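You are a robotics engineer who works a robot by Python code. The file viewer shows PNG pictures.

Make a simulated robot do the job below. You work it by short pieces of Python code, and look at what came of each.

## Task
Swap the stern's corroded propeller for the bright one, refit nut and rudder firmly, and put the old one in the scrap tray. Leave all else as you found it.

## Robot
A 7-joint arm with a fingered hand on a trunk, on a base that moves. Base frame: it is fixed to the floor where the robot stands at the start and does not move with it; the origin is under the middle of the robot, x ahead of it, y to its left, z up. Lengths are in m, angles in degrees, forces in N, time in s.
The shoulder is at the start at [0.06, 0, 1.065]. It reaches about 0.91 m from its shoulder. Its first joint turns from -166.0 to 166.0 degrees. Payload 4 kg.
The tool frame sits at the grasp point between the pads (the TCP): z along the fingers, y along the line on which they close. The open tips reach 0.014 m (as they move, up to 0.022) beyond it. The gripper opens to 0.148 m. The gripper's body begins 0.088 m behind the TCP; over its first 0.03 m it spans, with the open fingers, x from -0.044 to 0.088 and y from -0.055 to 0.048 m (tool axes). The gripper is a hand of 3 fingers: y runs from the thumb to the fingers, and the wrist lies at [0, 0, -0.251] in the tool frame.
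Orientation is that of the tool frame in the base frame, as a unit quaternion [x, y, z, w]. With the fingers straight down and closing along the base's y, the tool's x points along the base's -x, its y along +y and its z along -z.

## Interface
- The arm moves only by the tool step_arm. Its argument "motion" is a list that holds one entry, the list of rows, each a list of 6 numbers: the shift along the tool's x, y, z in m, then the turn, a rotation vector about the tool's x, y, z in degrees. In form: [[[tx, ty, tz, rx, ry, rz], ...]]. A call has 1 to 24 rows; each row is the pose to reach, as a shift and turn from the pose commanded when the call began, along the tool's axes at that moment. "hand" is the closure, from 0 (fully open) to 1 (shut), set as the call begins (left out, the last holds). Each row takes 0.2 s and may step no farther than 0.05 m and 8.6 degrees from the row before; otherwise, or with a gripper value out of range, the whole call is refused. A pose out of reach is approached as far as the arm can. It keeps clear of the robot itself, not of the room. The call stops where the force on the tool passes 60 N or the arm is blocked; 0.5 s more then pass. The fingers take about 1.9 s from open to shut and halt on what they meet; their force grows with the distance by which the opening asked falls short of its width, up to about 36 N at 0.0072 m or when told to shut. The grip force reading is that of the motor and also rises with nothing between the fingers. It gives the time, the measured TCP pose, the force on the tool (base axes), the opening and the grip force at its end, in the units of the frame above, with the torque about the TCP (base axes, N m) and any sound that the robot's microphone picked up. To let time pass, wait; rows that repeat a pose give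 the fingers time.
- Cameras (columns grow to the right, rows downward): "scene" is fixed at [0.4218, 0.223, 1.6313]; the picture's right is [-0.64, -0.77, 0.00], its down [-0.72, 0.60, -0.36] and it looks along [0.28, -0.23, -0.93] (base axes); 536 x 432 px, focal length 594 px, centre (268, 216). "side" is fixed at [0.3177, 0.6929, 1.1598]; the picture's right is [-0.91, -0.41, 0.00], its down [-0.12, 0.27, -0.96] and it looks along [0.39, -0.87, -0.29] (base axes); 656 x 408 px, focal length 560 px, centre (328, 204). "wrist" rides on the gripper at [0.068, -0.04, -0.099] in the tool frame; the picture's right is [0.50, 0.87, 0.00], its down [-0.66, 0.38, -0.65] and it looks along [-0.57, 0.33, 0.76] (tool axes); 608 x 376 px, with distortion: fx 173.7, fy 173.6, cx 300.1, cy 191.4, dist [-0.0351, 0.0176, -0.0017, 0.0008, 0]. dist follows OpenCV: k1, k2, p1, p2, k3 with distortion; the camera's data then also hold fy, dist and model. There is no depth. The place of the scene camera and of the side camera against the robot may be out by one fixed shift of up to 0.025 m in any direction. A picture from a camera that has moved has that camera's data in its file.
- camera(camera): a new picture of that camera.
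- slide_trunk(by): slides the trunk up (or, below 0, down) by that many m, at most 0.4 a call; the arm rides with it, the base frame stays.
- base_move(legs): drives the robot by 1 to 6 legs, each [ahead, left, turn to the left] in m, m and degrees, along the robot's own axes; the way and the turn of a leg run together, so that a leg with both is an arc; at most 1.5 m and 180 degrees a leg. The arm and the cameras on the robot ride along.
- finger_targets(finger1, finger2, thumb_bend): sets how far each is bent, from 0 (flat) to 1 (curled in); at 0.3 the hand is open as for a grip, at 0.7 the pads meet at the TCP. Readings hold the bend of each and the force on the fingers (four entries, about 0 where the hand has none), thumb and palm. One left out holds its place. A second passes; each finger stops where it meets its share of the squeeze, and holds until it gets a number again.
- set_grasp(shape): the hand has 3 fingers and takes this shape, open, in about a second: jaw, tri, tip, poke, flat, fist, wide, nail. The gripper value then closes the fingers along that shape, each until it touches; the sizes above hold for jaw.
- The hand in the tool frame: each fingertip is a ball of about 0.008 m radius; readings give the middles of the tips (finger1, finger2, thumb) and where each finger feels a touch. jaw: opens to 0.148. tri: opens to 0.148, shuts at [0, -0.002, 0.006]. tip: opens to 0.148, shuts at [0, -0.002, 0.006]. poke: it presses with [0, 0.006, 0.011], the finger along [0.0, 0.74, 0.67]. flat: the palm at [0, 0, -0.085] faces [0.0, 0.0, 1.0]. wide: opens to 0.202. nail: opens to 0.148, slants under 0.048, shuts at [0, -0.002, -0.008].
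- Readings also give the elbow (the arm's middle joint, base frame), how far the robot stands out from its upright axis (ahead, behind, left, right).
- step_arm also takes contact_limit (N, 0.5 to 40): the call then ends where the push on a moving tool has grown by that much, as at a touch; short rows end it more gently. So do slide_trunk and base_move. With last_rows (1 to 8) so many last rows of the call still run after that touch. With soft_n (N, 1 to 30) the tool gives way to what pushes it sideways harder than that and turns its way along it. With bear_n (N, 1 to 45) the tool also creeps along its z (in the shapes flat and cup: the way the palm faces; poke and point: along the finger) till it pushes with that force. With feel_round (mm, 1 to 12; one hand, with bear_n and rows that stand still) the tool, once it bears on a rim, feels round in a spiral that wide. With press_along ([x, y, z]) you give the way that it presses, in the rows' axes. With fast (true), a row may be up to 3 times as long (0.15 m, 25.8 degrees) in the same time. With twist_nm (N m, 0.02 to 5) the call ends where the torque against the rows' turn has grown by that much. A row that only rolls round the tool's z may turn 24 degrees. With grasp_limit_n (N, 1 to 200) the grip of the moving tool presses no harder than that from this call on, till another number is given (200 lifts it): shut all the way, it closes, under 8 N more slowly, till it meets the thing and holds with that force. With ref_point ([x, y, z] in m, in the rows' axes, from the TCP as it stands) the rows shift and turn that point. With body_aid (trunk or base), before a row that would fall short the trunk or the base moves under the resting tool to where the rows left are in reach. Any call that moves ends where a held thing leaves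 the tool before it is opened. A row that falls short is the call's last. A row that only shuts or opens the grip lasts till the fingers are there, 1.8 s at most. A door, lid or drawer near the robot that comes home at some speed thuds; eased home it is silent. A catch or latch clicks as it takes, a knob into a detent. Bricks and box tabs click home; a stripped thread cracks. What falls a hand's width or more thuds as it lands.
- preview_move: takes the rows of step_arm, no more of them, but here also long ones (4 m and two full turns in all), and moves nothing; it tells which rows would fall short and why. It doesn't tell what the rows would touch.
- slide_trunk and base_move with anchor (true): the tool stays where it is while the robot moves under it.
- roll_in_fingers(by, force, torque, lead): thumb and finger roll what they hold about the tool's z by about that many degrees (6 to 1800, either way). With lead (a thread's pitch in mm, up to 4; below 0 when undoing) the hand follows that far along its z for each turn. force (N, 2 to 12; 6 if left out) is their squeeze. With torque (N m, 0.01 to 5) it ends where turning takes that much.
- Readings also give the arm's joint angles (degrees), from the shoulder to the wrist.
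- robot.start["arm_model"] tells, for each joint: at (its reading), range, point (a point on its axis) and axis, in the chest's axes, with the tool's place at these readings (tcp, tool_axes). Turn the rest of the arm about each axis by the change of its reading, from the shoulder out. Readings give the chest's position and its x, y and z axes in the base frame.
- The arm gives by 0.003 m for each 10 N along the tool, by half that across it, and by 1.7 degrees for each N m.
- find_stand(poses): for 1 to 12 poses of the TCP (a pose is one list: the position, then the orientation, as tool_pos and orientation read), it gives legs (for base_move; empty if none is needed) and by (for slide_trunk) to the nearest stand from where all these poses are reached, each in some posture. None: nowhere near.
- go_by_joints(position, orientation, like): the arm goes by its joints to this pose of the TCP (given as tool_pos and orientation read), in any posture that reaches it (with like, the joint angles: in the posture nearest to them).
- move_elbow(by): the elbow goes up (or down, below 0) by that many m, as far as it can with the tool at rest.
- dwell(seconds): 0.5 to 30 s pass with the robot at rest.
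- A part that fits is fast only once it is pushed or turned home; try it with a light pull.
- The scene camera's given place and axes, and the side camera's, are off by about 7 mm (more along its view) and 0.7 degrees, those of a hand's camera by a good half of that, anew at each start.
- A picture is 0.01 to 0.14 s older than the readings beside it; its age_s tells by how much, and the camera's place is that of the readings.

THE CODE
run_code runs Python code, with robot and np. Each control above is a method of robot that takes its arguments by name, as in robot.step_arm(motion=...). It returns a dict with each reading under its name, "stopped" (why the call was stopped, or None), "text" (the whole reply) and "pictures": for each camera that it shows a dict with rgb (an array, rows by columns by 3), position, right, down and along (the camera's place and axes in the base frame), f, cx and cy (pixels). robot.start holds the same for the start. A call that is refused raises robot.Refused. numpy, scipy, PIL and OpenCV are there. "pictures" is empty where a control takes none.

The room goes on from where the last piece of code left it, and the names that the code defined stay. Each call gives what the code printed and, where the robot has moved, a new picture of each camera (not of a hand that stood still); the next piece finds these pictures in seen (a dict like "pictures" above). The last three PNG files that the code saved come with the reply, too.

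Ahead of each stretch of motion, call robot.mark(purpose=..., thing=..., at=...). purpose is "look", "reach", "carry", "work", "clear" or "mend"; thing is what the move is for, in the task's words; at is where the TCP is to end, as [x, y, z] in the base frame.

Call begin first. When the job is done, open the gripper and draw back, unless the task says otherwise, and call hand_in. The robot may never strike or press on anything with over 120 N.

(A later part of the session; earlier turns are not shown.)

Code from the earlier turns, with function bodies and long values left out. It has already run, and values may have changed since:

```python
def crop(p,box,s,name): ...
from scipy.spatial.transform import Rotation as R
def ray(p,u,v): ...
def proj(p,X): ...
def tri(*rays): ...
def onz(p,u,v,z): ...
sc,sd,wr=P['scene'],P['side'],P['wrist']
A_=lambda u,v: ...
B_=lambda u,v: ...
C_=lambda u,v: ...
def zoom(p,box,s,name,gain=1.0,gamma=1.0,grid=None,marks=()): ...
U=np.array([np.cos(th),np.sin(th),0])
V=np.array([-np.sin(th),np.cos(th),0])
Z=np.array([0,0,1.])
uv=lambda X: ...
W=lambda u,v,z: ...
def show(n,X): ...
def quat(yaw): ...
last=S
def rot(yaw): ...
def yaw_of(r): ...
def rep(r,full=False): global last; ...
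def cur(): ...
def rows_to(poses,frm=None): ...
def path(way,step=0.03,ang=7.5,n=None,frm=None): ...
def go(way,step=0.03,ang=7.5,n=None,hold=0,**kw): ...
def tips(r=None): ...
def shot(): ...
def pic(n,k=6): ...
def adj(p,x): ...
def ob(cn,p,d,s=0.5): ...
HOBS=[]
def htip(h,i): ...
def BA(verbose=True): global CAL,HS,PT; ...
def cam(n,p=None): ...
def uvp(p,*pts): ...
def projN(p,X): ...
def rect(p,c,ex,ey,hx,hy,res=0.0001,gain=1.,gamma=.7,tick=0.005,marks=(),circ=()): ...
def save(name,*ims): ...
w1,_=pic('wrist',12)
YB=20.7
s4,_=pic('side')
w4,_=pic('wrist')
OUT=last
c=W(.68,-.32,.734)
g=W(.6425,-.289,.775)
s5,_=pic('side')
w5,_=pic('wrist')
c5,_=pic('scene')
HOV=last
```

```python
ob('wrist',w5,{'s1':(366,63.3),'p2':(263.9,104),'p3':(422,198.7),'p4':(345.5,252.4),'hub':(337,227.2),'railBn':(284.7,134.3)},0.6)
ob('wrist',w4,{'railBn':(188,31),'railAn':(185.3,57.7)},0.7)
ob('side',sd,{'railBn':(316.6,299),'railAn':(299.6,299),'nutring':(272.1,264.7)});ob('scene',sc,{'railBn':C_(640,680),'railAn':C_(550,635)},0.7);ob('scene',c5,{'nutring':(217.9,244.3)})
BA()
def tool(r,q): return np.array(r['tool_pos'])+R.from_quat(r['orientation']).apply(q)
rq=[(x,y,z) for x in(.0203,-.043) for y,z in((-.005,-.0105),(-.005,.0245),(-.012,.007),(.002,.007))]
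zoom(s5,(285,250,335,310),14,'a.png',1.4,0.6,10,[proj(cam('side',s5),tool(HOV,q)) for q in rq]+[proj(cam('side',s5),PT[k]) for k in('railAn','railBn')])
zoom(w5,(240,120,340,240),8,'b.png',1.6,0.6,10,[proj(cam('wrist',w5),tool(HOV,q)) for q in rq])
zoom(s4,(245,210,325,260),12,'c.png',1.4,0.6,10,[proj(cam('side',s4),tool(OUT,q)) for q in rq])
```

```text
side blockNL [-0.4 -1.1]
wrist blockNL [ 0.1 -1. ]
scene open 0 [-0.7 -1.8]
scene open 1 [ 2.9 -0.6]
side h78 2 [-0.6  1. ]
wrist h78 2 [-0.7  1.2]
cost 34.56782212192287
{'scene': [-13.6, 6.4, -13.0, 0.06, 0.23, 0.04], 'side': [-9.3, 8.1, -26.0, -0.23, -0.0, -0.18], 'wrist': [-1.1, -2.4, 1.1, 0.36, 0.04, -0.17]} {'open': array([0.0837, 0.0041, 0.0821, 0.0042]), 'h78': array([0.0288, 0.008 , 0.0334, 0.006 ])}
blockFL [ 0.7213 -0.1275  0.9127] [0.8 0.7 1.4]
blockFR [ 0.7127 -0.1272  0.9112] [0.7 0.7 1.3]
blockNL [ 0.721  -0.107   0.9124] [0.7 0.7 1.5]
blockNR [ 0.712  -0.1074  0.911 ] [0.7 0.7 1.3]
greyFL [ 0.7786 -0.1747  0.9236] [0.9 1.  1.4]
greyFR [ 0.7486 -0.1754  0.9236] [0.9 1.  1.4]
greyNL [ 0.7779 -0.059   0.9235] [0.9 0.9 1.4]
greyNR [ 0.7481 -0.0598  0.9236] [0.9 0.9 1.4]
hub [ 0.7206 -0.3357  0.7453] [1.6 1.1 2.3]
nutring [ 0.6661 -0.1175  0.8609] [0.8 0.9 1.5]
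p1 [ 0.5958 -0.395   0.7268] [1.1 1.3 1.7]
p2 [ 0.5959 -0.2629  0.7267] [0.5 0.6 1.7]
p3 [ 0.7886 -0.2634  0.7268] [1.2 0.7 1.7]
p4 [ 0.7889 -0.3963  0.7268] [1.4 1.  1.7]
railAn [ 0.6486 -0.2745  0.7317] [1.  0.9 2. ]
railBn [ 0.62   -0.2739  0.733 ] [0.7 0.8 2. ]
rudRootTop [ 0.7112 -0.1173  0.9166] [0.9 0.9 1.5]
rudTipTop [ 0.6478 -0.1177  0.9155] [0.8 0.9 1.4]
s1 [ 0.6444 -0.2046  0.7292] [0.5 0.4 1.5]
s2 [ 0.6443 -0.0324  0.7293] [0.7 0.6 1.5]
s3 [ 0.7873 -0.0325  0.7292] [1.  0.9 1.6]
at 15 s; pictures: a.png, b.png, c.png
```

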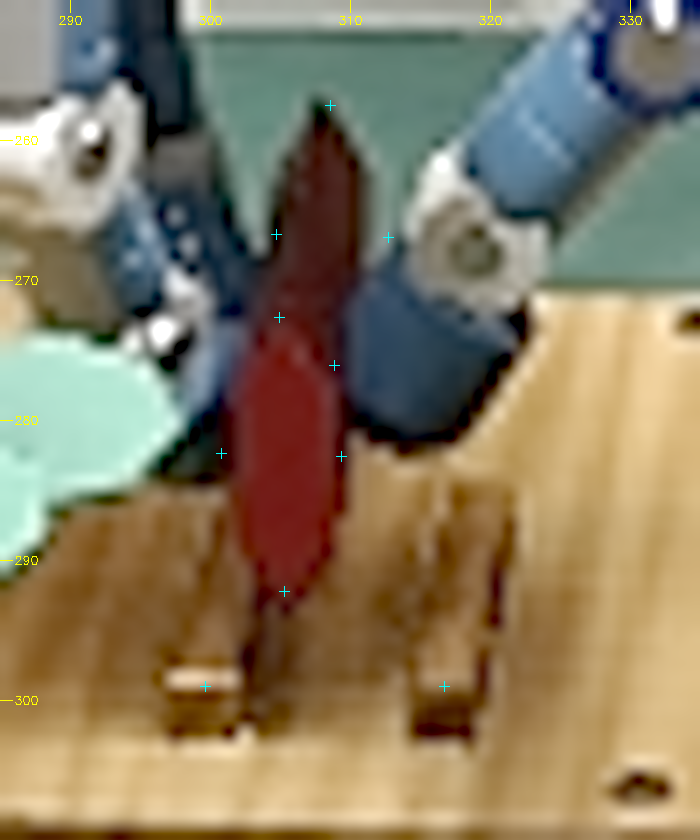

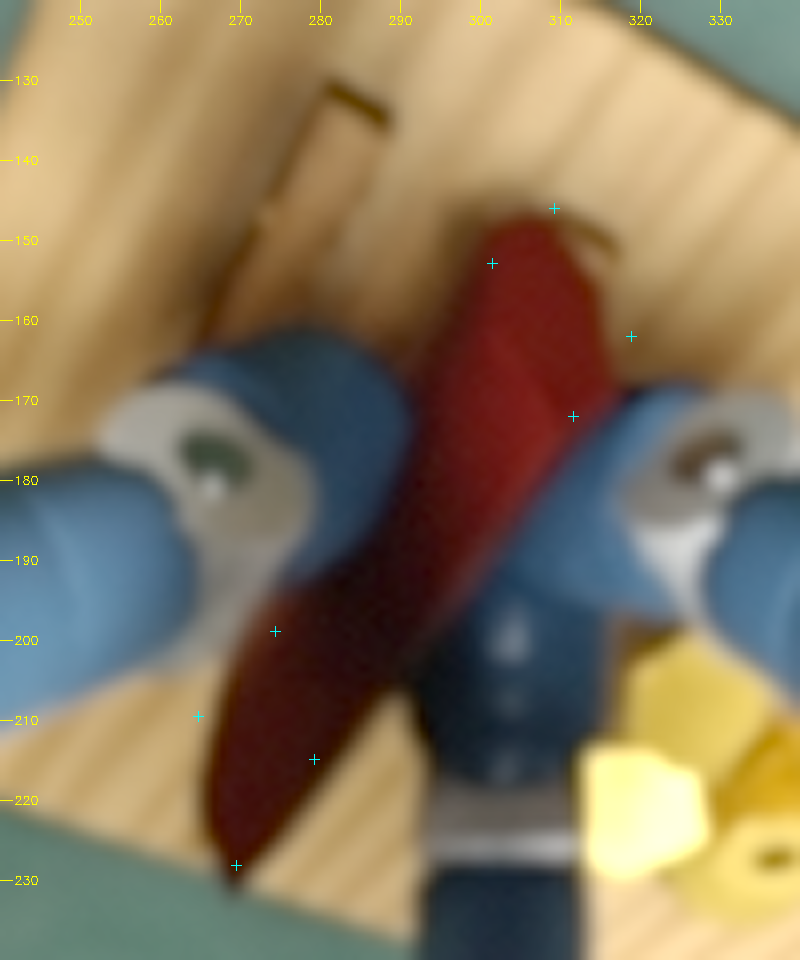

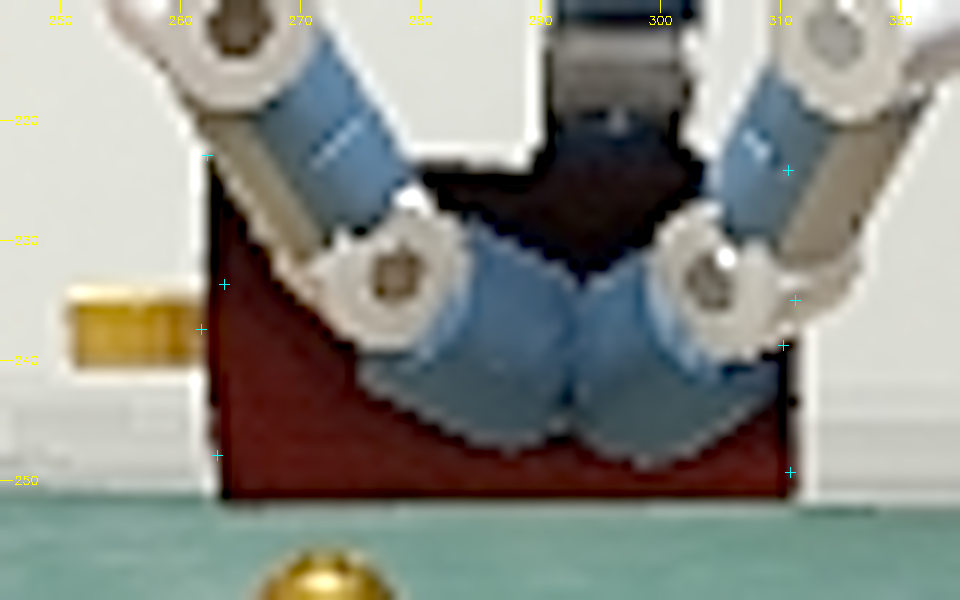

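```python
r=go([(W(.640,-.291,.765),rot(YB-90)),(W(.6398,-.292,.758),rot(YB-90)),(W(.6398,-.292,.747),rot(YB-90))],step=0.003,contact_limit=2)
s6,_=pic('side');w6,_=pic('wrist')
zoom(s6,(280,245,340,315),12,'a.png',1.4,0.6,10)
zoom(w6,(220,90,380,270),5,'b.png',1.6,0.6,10)
```

```text
t 17.1 uvz [ 0.6401 -0.2943  0.7548] yaw -69.0 tilt [-0.04  0.25] F [0.4 0.7 2.8] M [-0.046 -0.036  0.01 ] w 0.0138 g 24.9 stop stopped in row 10: the force on the tool changed by as much as was asked; the commanded pose now lies on the row's line, as far along as the tool got
    finger forces: [28.7, 0.0, 0.0, 0.1, 28.3, 0.0]
    fingertips: [[0.0048, 0.0046, 0.0049], [-0.0053, 0.0046, 0.0028], [-0.0004, -0.0158, 0.0037]]
    touch: [[0.0027, 0.0017, 0.0051], -, [0.0002, -0.0128, 0.0037]]
    joint angles: [-0.1, 39.7, -8.7, 122.9, 18.2, 18.7, -45.0]
    joints allow a turn about the tool's z of: [260.0, -200.0]
    stopped in row 10: the force on the tool changed by as much as was asked; the commanded pose now lies on the row's line, as far along as the tool got
at 17 s; pictures: scene, wrist, side, a.png, b.png
```

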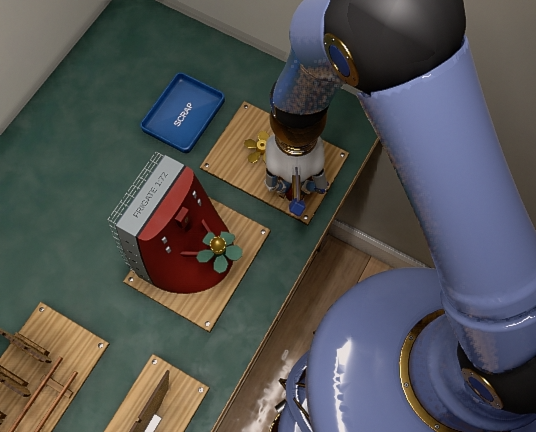

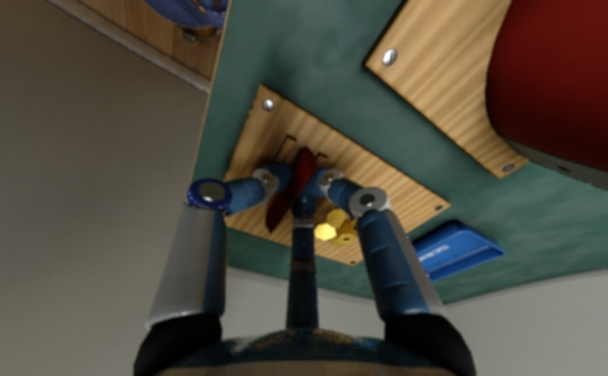

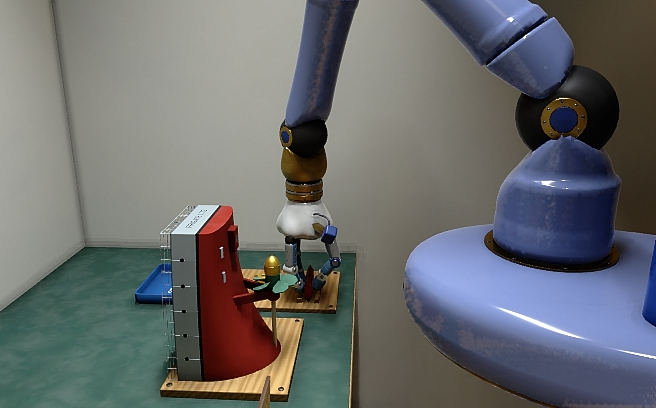

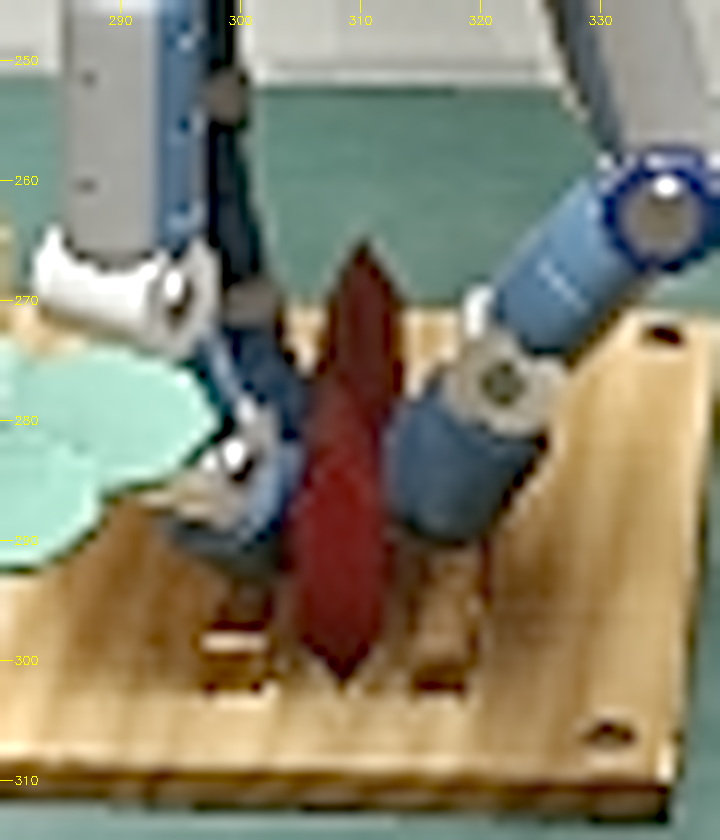

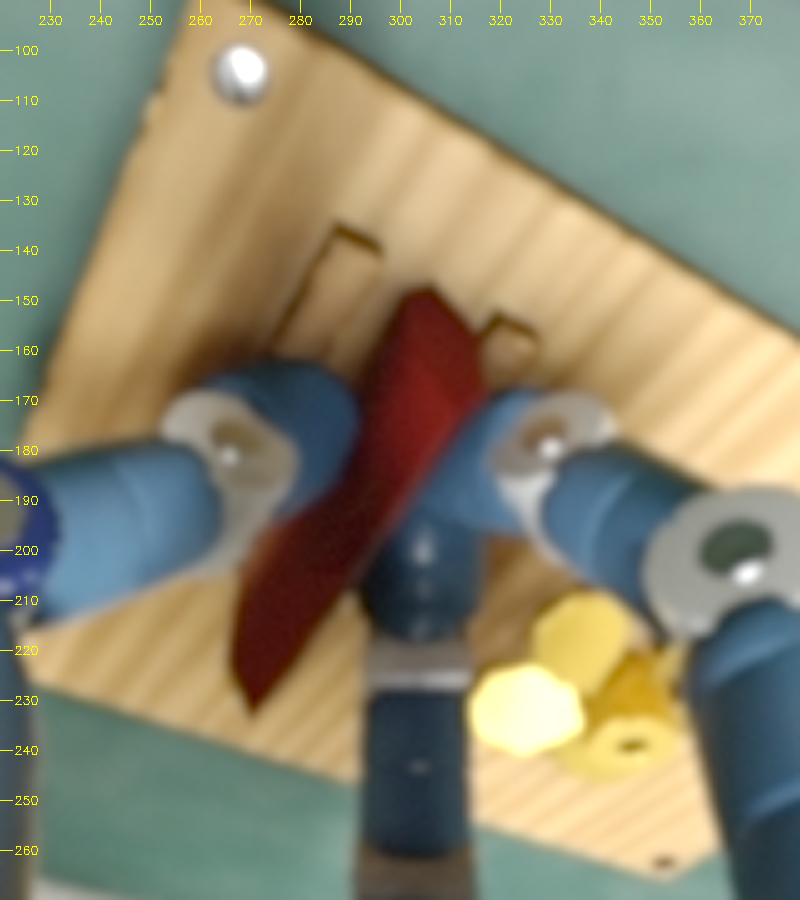

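```python
PARK=last; wPark=w6; sPark=s6
robot.mark(purpose='clear',thing='rudder',at=list(map(float,W(.6401,-.2943,.755))))
rep(robot.step_arm(motion=[[[0]*6]*3],hand=0.78))
s7,_=pic('side');w7,_=pic('wrist')
zoom(s7,(280,245,340,315),12,'a.png',1.4,0.6,10)
zoom(w7,(220,90,380,270),5,'b.png',1.6,0.6,10)
```

```text
t 18.6 uvz [ 0.6401 -0.2943  0.7545] yaw -69.0 tilt [-0.01  0.41] F [-1.1 -0.2  0.4] M [-0.019  0.007  0.02 ] w 0.0366 g 0.0 stop None
    mean force: [0.07, -0.05, 0.82]
    finger forces: [0.0, 0.0, 0.1, 0.1, 0.1, 0.1]
    fingertips: [[0.0202, 0.013, 0.0057], [-0.0198, 0.0119, 0.005], [0.0, -0.0276, 0.0052]]
    joint angles: [0.0, 39.7, -8.6, 122.9, 18.2, 18.7, -45.1]
    joints allow a turn about the tool's z of: [260.0, -200.0]
at 19 s; pictures: scene, wrist, side, a.png, b.png
```

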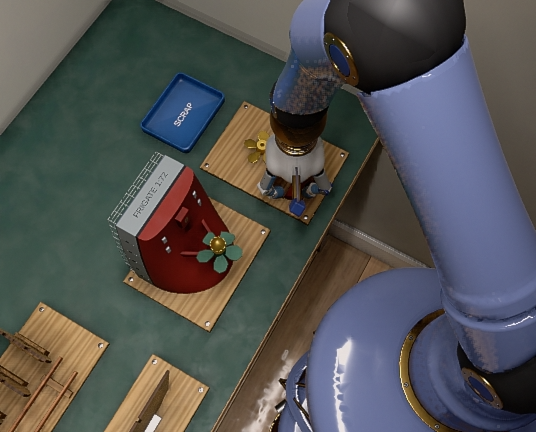

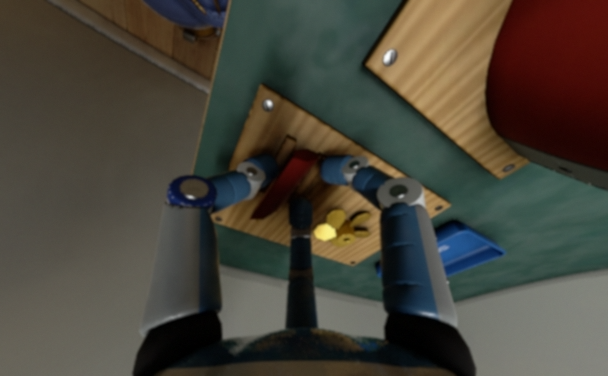

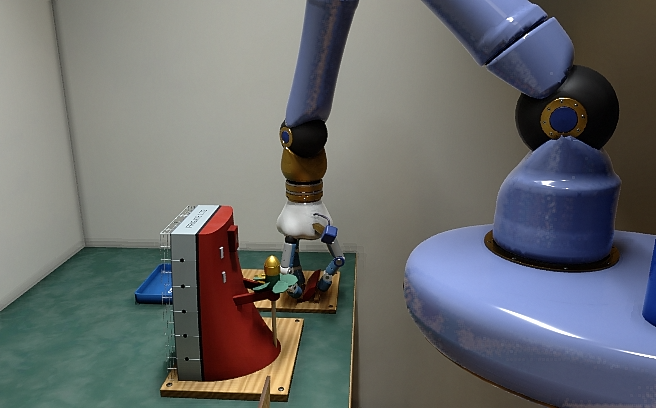

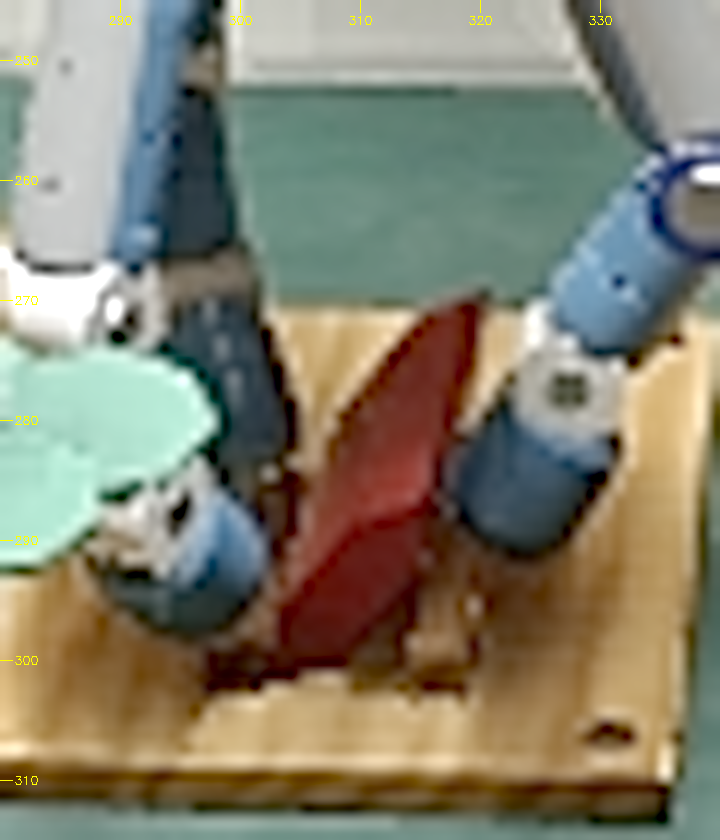

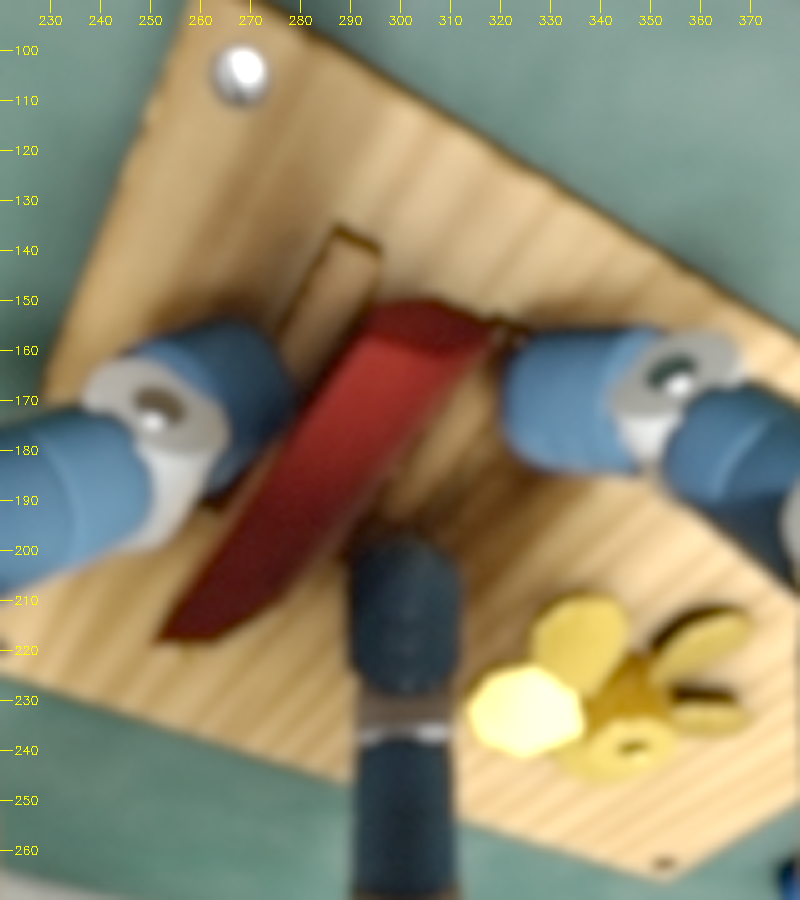

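```python
rep(robot.step_arm(motion=[[[0,-0.001,0.001,0,0,0],[0,-0.002,0.002,0,0,0],[0,-0.003,0.002,0,0,0],[0,-0.003,0.002,0,0,0]]],hand=0.66))
s8,_=pic('side');w8,_=pic('wrist')
zoom(s8,(280,245,345,315),12,'a.png',1.4,0.6,10)
zoom(w8,(220,90,380,270),5,'b.png',1.6,0.6,10)
```

```text
t 19.6 uvz [ 0.6369 -0.2936  0.7509] yaw -69.0 tilt [0.06 0.32] F [-1.   0.8  0.4] M [-0.013 -0.006  0.04 ] w 0.0498 g 0.1 stop None
    finger forces: [0.1, 0.1, 0.0, 0.0, 0.1, 0.1]
    fingertips: [[0.0292, 0.016, 0.0067], [-0.0271, 0.0158, 0.0062], [0.0, -0.0339, 0.0055]]
    joint angles: [0.6, 39.8, -8.3, 123.4, 18.3, 17.9, -45.5]
    joints allow a turn about the tool's z of: [260.0, -200.0]
at 20 s; pictures: scene, wrist, side, a.png, b.png
```

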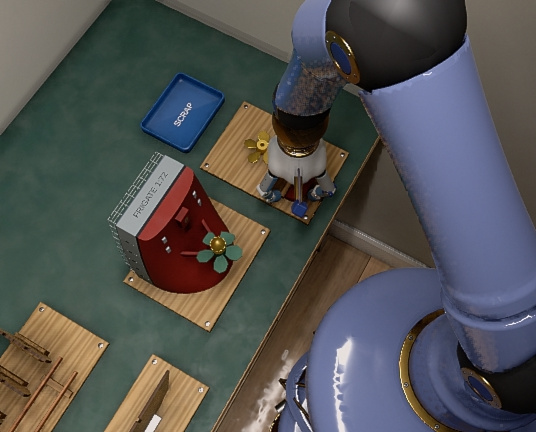

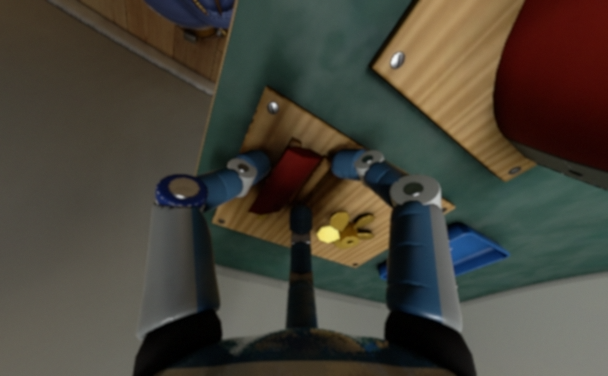

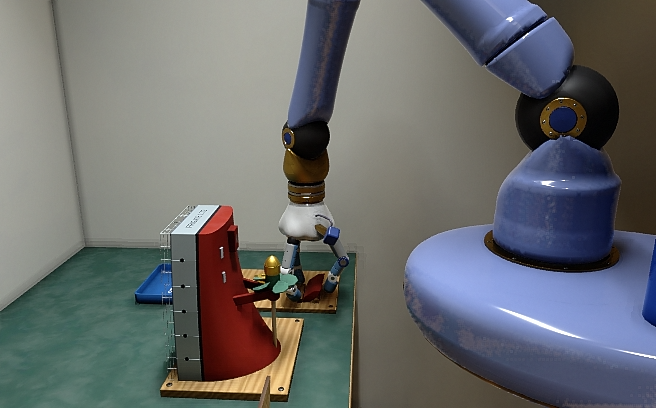

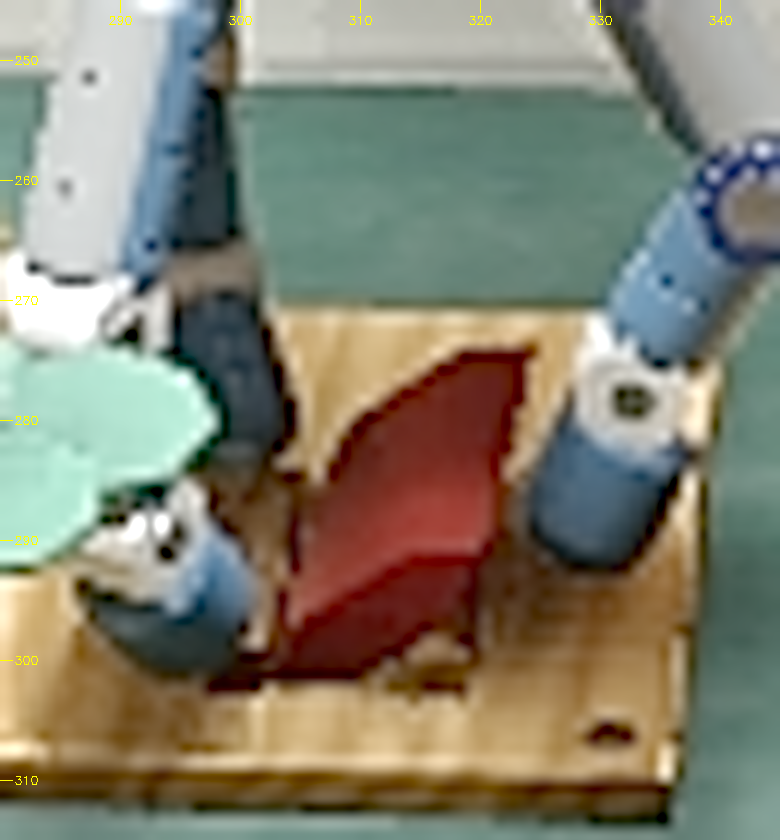

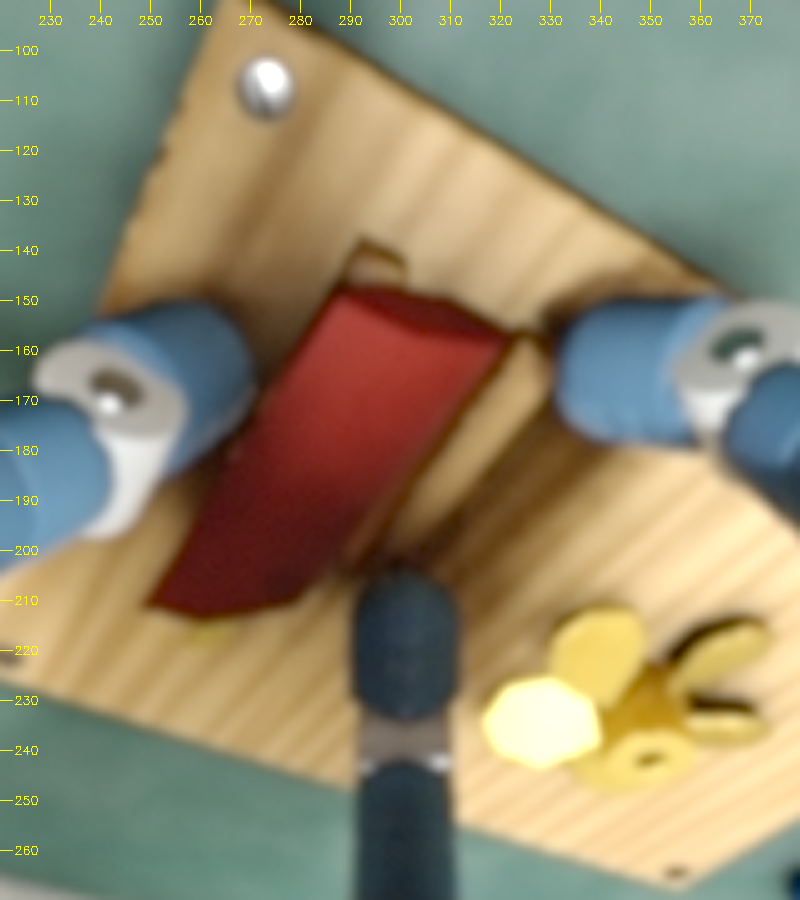

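```python
REST=last; wRest=w8; sRest=s8
NUT=np.array([.6661,-.1175])
YN=YB-90
robot.mark(purpose='reach',thing='nut',at=list(map(float,W(*NUT,.862))))
r=go([(W(.636,-.292,.80),rot(YN)),(W(.642,-.25,.895),rot(YN)),(W(.66,-.16,.945),rot(YN)),(W(*NUT,.948),rot(YN))],step=0.03)
rep(robot.set_grasp(shape='tip'),True)
s9,_=pic('side');w9,_=pic('wrist');c9,_=pic('scene')
zoom(w9,(240,80,380,220),7,'a.png',1.3,0.7,10)
zoom(s9,(190,110,360,310),5,'b.png',1.3,0.7,10)
```

```text
t 22.4 uvz [ 0.6664 -0.1177  0.9476] yaw -69.1 tilt [ 0.17 -0.44] F [ 0.3 -0.9  0.6] M [-0.001 -0.032  0.   ] w 0.05 g 0.0 stop None
    finger forces: [0.0, 0.0, 0.0, 0.0, 0.1, 0.0]
    fingertips: [[0.0289, 0.0169, 0.0062], [-0.0271, 0.0158, 0.0062], [0.0001, -0.0328, 0.0057]]
    joint angles: [-30.7, 9.7, -10.6, 123.1, 2.1, 47.1, -2.2]
    joints allow a turn about the tool's z of: [180.0, -170.0]
time_s: 23.3
tool_pos: [0.6652, 0.1239, 0.9476]
orientation: [0.567, 0.824, 0.002, 0.002]
ft_force: [-0.5, -0.5, 0.3]
moment: [-0.02, -0.03, -0.01]
gripper_width: 0.1403
grip_force: 0.1
shape: tip
bend: [0.3, 0.31, 0.32]
finger forces: [0.0, 0.1, 0.0, 0.0, 0.1, 0.0]
fingertips: [[0.07, 0.04, 0.0072], [-0.069, 0.0401, 0.0068], [-0.0001, -0.0809, 0.0069]]
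joint angles: [-30.6, 9.7, -10.6, 123.1, 2.3, 47.1, -2.5]
elbow: [0.417, 0.0412, 1.3923]
trunk travel left (down, up): [-0.5, 0.09]
robot x, y, heading: [0.2729, 0.0024, -0.2]
stands out: [0.467, 0.307, 0.331, 0.262]
chest position: [0.2717, 0.0005, 1.0644]
chest axes: [[1.0, -0.0033, 0.0], [0.0033, 1.0, -0.0001], [0.0, 0.0001, 1.0]]
at 23 s; pictures: scene, wrist, side, a.png, b.png
```

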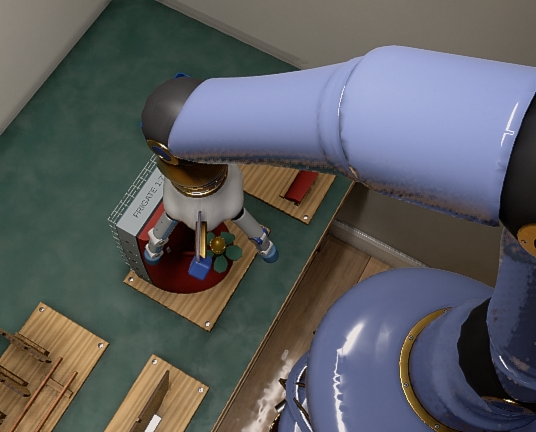

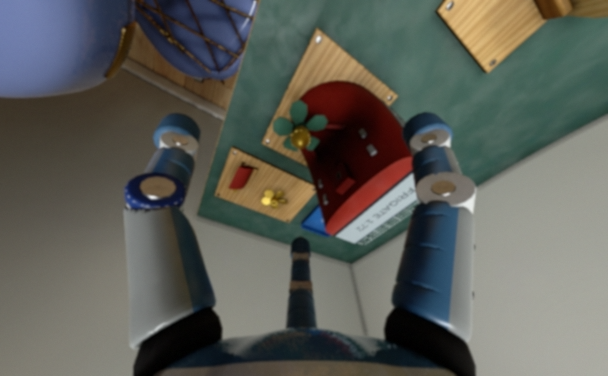

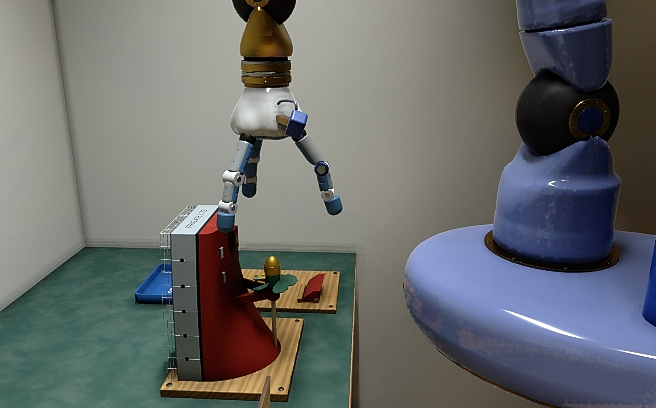

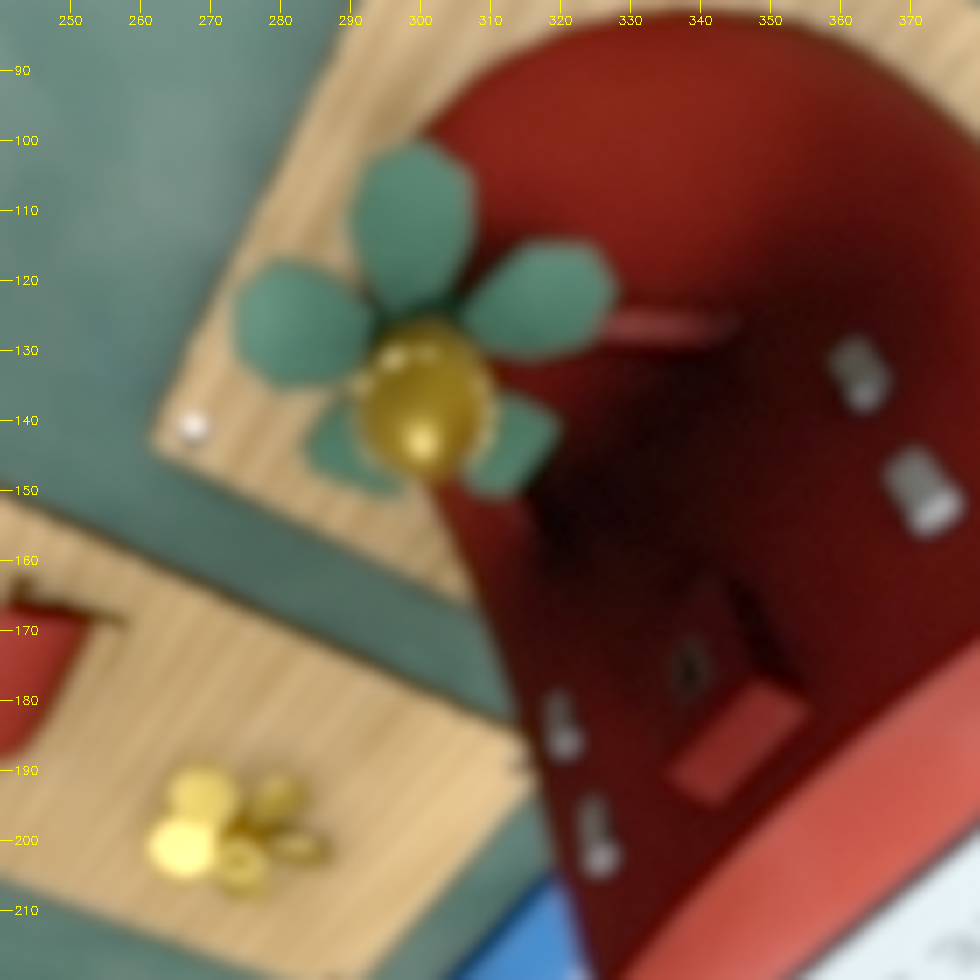

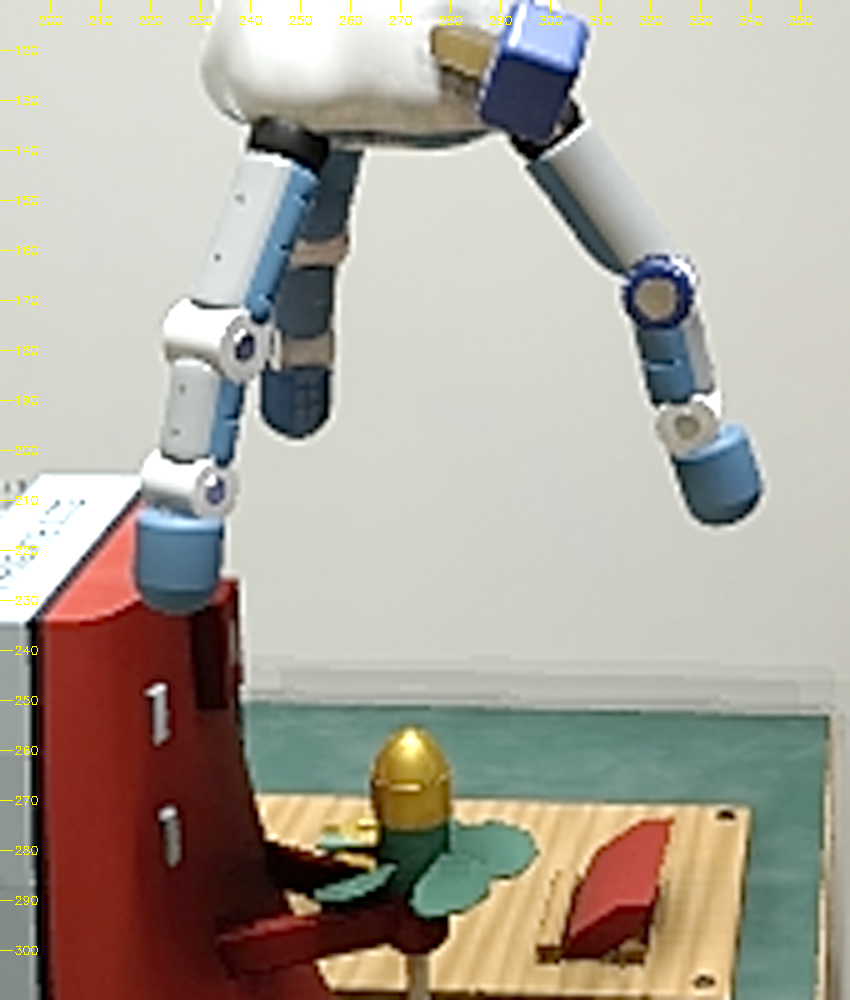

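```python
HN=last
zoom(w9,(205,20,405,230),5,'a.png',1.1,0.7,10)
zoom(c9,(130,215,295,280),7,'b.png',1.1,0.7,10)
zoom(w8,(370,40,540,220),5,'c.png',1.1,0.7,10)
```

```text
at 23 s; pictures: a.png, b.png, c.png
```

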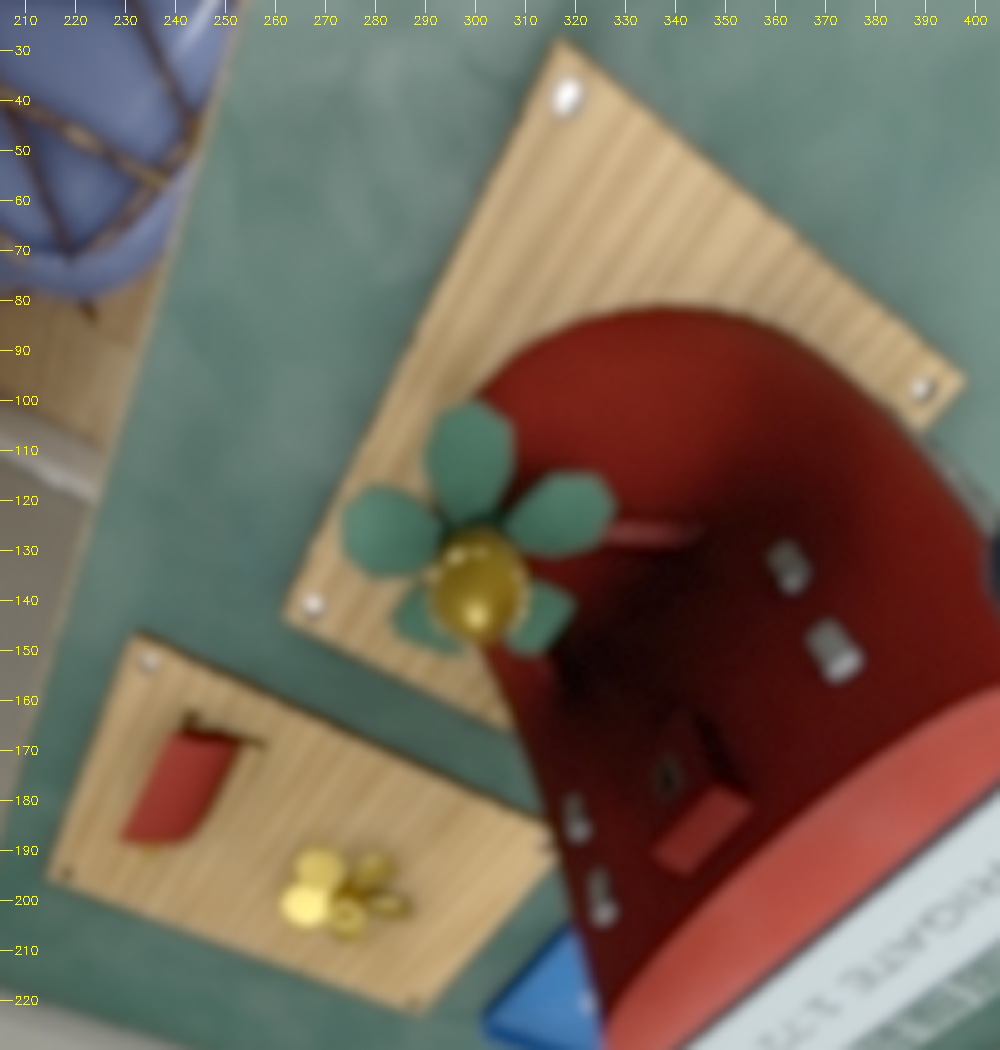

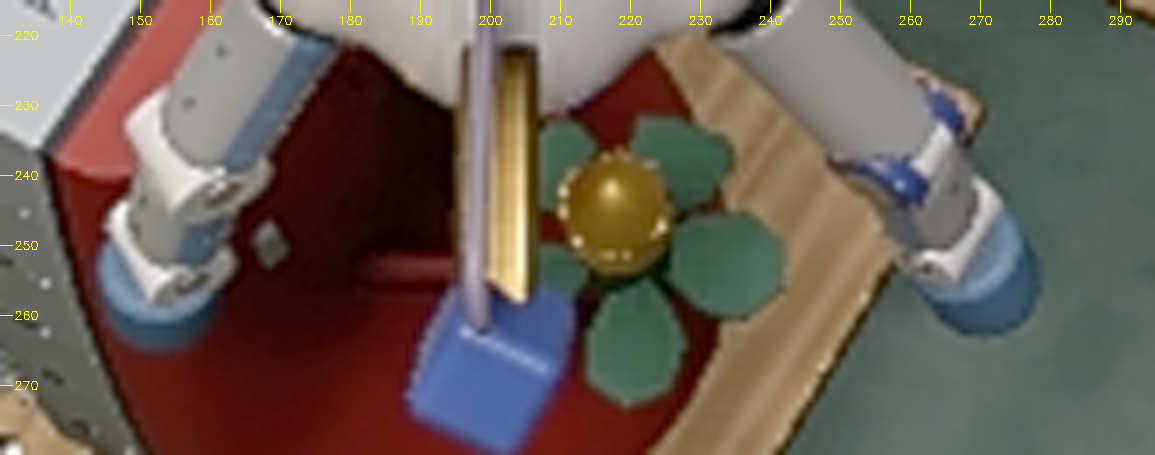

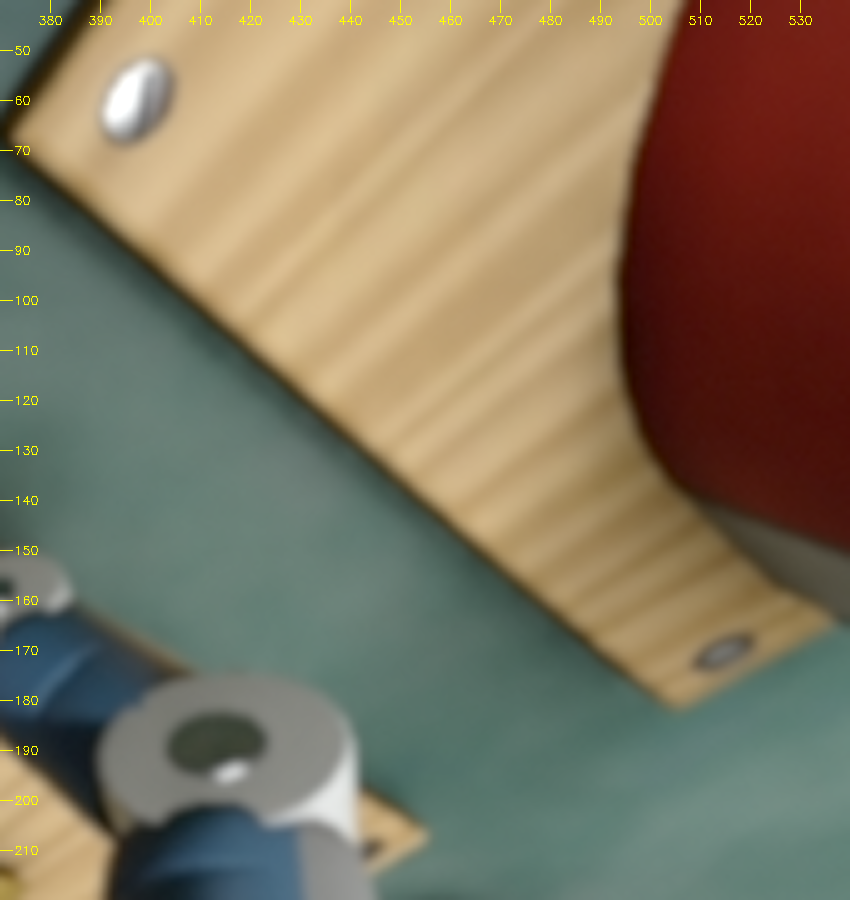

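```python
ob('wrist',w9,{'s1':(267.6,140.8),'s2':(318.3,39.2),'s3':(389.5,97.6),'p2':(235,152.4),'p1':(218.3,194.5),'p4':(287.6,220.3),'hub':(274.2,203.2),'nutring':(300.6,138),'blockNR':(349,176.8),'blockNL':(355.6,181.6),'blockFR':(335.3,190.7),'blockFL':(342,195.3)},0.6)
ob('wrist',w8,{'s1':(397.4,60),'s4':(514.7,170.2),'p2':(273.2,107.6),'p4':(355.2,264.4),'hub':(350,241.8)},0.6)
ob('wrist',w5,{'s4':(479.7,160.7)},0.6);ob('wrist',w1,{'s4':(229.3,138.7)},0.8)
for i,px in enumerate([(225.6,224),(249,190.5),(334.3,207)]): HOBS.append(('side',s9,HN,'open',i,np.array(px),0.8))
HOBS.append(('scene',c9,HN,'open',0,np.array((152.8,257.2)),1.));HOBS.append(('scene',c9,HN,'open',2,np.array((270.3,255)),1.))
BA()
c=W(*uv(PT['nutring']))
save('a.png',rect(cam('wrist',w9),c,-V,U,.04,.04,res=.00015,circ=[(0,0,.0102)]),rect(cam('scene',c5),c,-V,U,.04,.04,res=.00015,circ=[(0,0,.0102)]))
n=uv(PT['nutring'])
save('b.png',rect(cam('side',s9),W(n[0],n[1],.86),-U,Z,.07,.07,res=.00015,tick=.01))
save('c.png',rect(cam('scene',c5),W(n[0],n[1],.9236),-V,U,.08,.09,res=.0002,tick=.01,circ=[(0,0,.059)]))
```

```text
side blockNL [-0.2 -1.5]
wrist blockNL [-0.2 -0.9]
wrist s4 [-0.9  0.1]
side open 0 [0.2 0.8]
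scene open 0 [-1.2 -1. ]
scene open 1 [2.6 0.5]
side h78 1 [-0.9  0.3]
side h78 2 [-0.9  1.3]
wrist h78 0 [-0.7  1.1]
wrist h78 2 [-0.9  1.6]
scene open 0 [ 0.2 -1. ]
scene open 2 [-0.1 -0.8]
cost 48.581009848098375
{'scene': [-11.9, 3.6, -11.8, -0.13, 0.14, 0.12], 'side': [-10.5, 9.4, -24.2, -0.08, 0.11, -0.11], 'wrist': [-1.5, -3.2, -0.2, 0.09, 0.19, -0.13]} {'open': array([0.0834, 0.0045, 0.0825, 0.0039]), 'h78': array([0.0289, 0.0076, 0.034 , 0.0059])}
blockFL [ 0.7205 -0.1282  0.9137] [0.6 0.5 1.3]
blockFR [ 0.712  -0.1279  0.912 ] [0.6 0.5 1.3]
blockNL [ 0.7203 -0.1078  0.9137] [0.6 0.5 1.4]
blockNR [ 0.7117 -0.1079  0.912 ] [0.5 0.5 1.2]
greyFL [ 0.7778 -0.1752  0.9243] [0.8 0.8 1.3]
greyFR [ 0.7479 -0.1759  0.9243] [0.8 0.8 1.3]
greyNL [ 0.7774 -0.0598  0.9242] [0.8 0.8 1.3]
greyNR [ 0.7476 -0.0605  0.9243] [0.8 0.7 1.3]
hub [ 0.7196 -0.3343  0.7472] [1.2 0.7 1.7]
nutring [ 0.6654 -0.1174  0.8619] [0.6 0.6 1.4]
p1 [ 0.5949 -0.3932  0.7292] [0.9 1.1 1.4]
p2 [ 0.5957 -0.2616  0.7291] [0.4 0.4 1.5]
p3 [ 0.7872 -0.2623  0.7292] [1.  0.6 1.5]
p4 [ 0.7874 -0.3941  0.7293] [1.1 0.7 1.5]
railAn [ 0.6479 -0.2733  0.7339] [0.9 0.8 1.8]
railBn [ 0.6194 -0.2726  0.7353] [0.6 0.7 1.8]
rudRootTop [ 0.7108 -0.1179  0.9173] [0.8 0.8 1.4]
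rudTipTop [ 0.6475 -0.1182  0.9161] [0.7 0.8 1.4]
s1 [ 0.6439 -0.2039  0.7313] [0.4 0.3 1.3]
s2 [ 0.6438 -0.032   0.7313] [0.5 0.5 1.3]
s3 [ 0.7863 -0.0323  0.7312] [0.7 0.6 1.3]
s4 [ 0.7848 -0.2042  0.7331] [2.  1.1 2. ]
at 23 s; pictures: a.png, b.png, c.png
```

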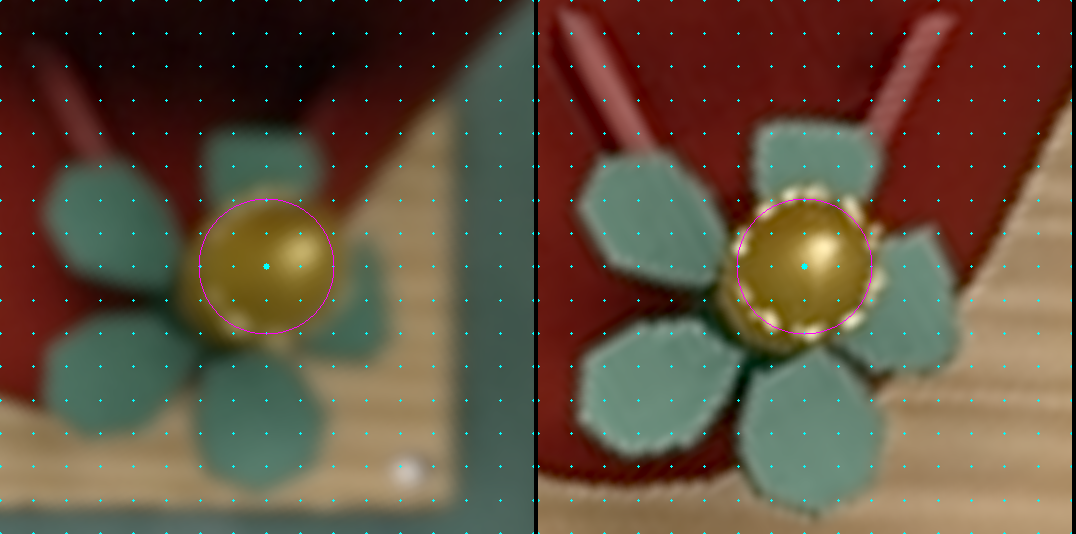

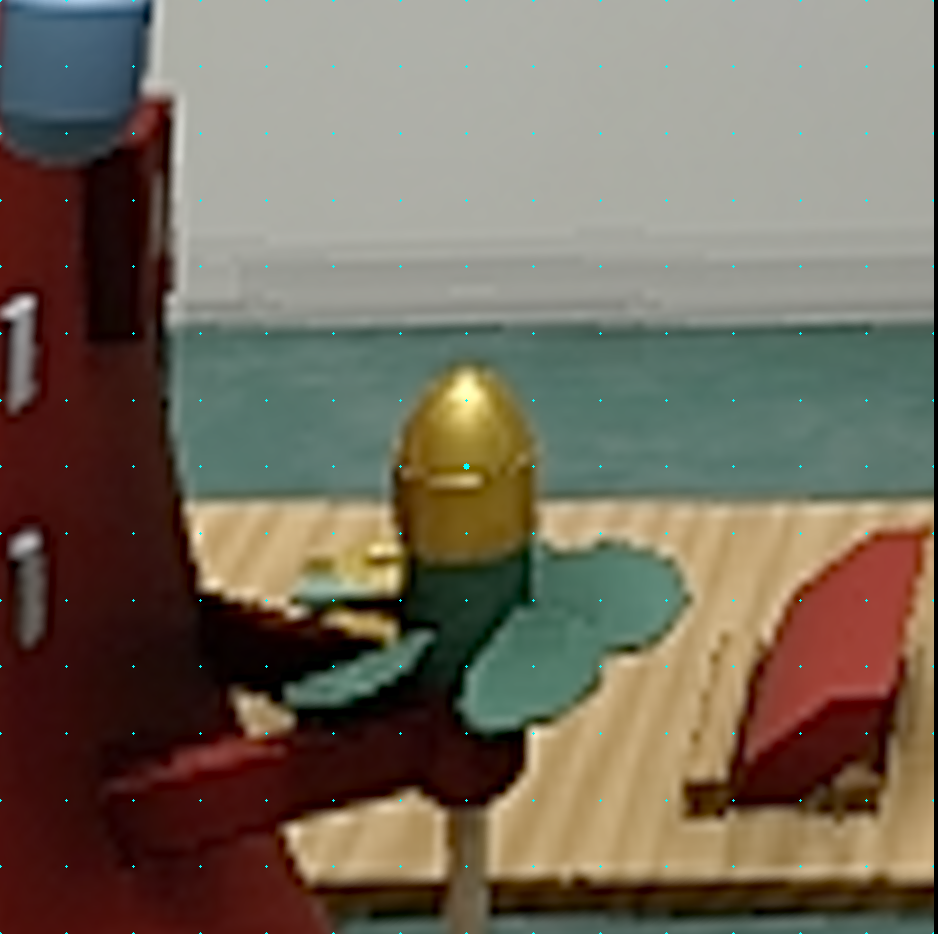

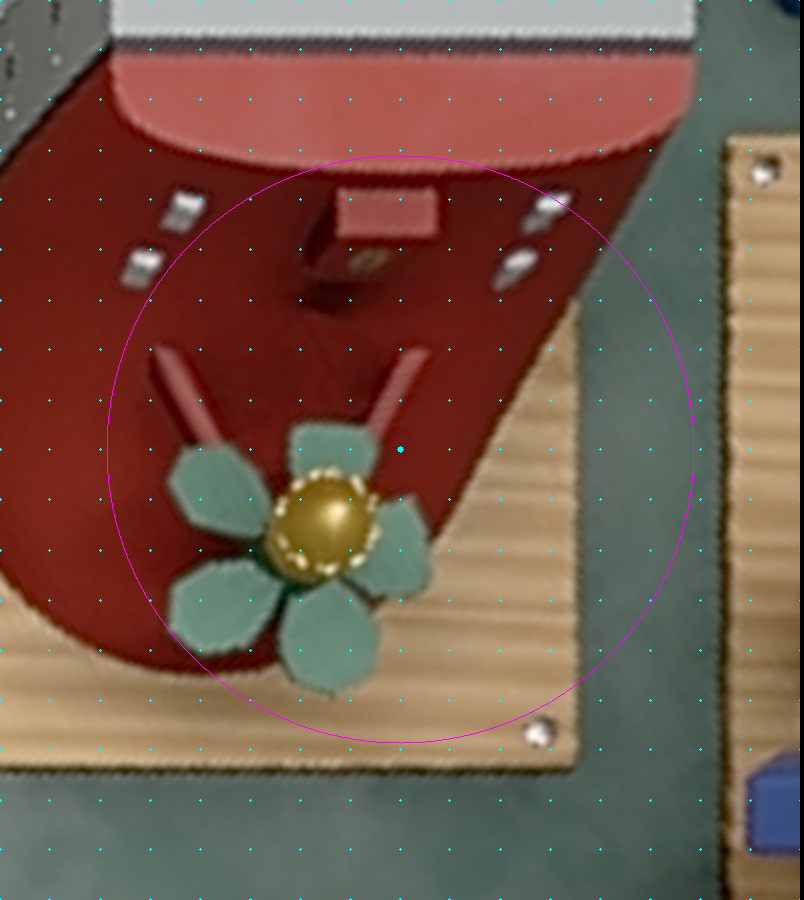

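```python
NUT=np.array([.6654,-.1176])
r=go([(W(*NUT,.89),rot(YN)),(W(*NUT,.8635),rot(YN))],step=0.010,hand=0.76,hold=1)
s10,_=pic('side');w10,_=pic('wrist')
zoom(w10,(230,110,370,250),6,'a.png',1.5,0.7,10)
zoom(s10,(215,195,335,310),8,'b.png',1.3,0.7,10)
```

```text
t 26.1 uvz [ 0.665  -0.1175  0.8655] yaw -69.5 tilt [-0.22 -0.29] F [-0.5  0.2  0.3] M [ 0.008 -0.035 -0.03 ] w 0.0338 g 0.0 stop None
    finger forces: [0.0, 0.0, 0.0, 0.0, 0.1, 0.0]
    fingertips: [[0.0182, 0.0109, 0.0058], [-0.0184, 0.01, 0.0051], [-0.0003, -0.0228, 0.0049]]
    joint angles: [-30.7, 20.5, -10.9, 127.3, 6.5, 32.9, -5.8]
    joints allow a turn about the tool's z of: [230.0, -230.0]
at 26 s; pictures: scene, wrist, side, a.png, b.png
```

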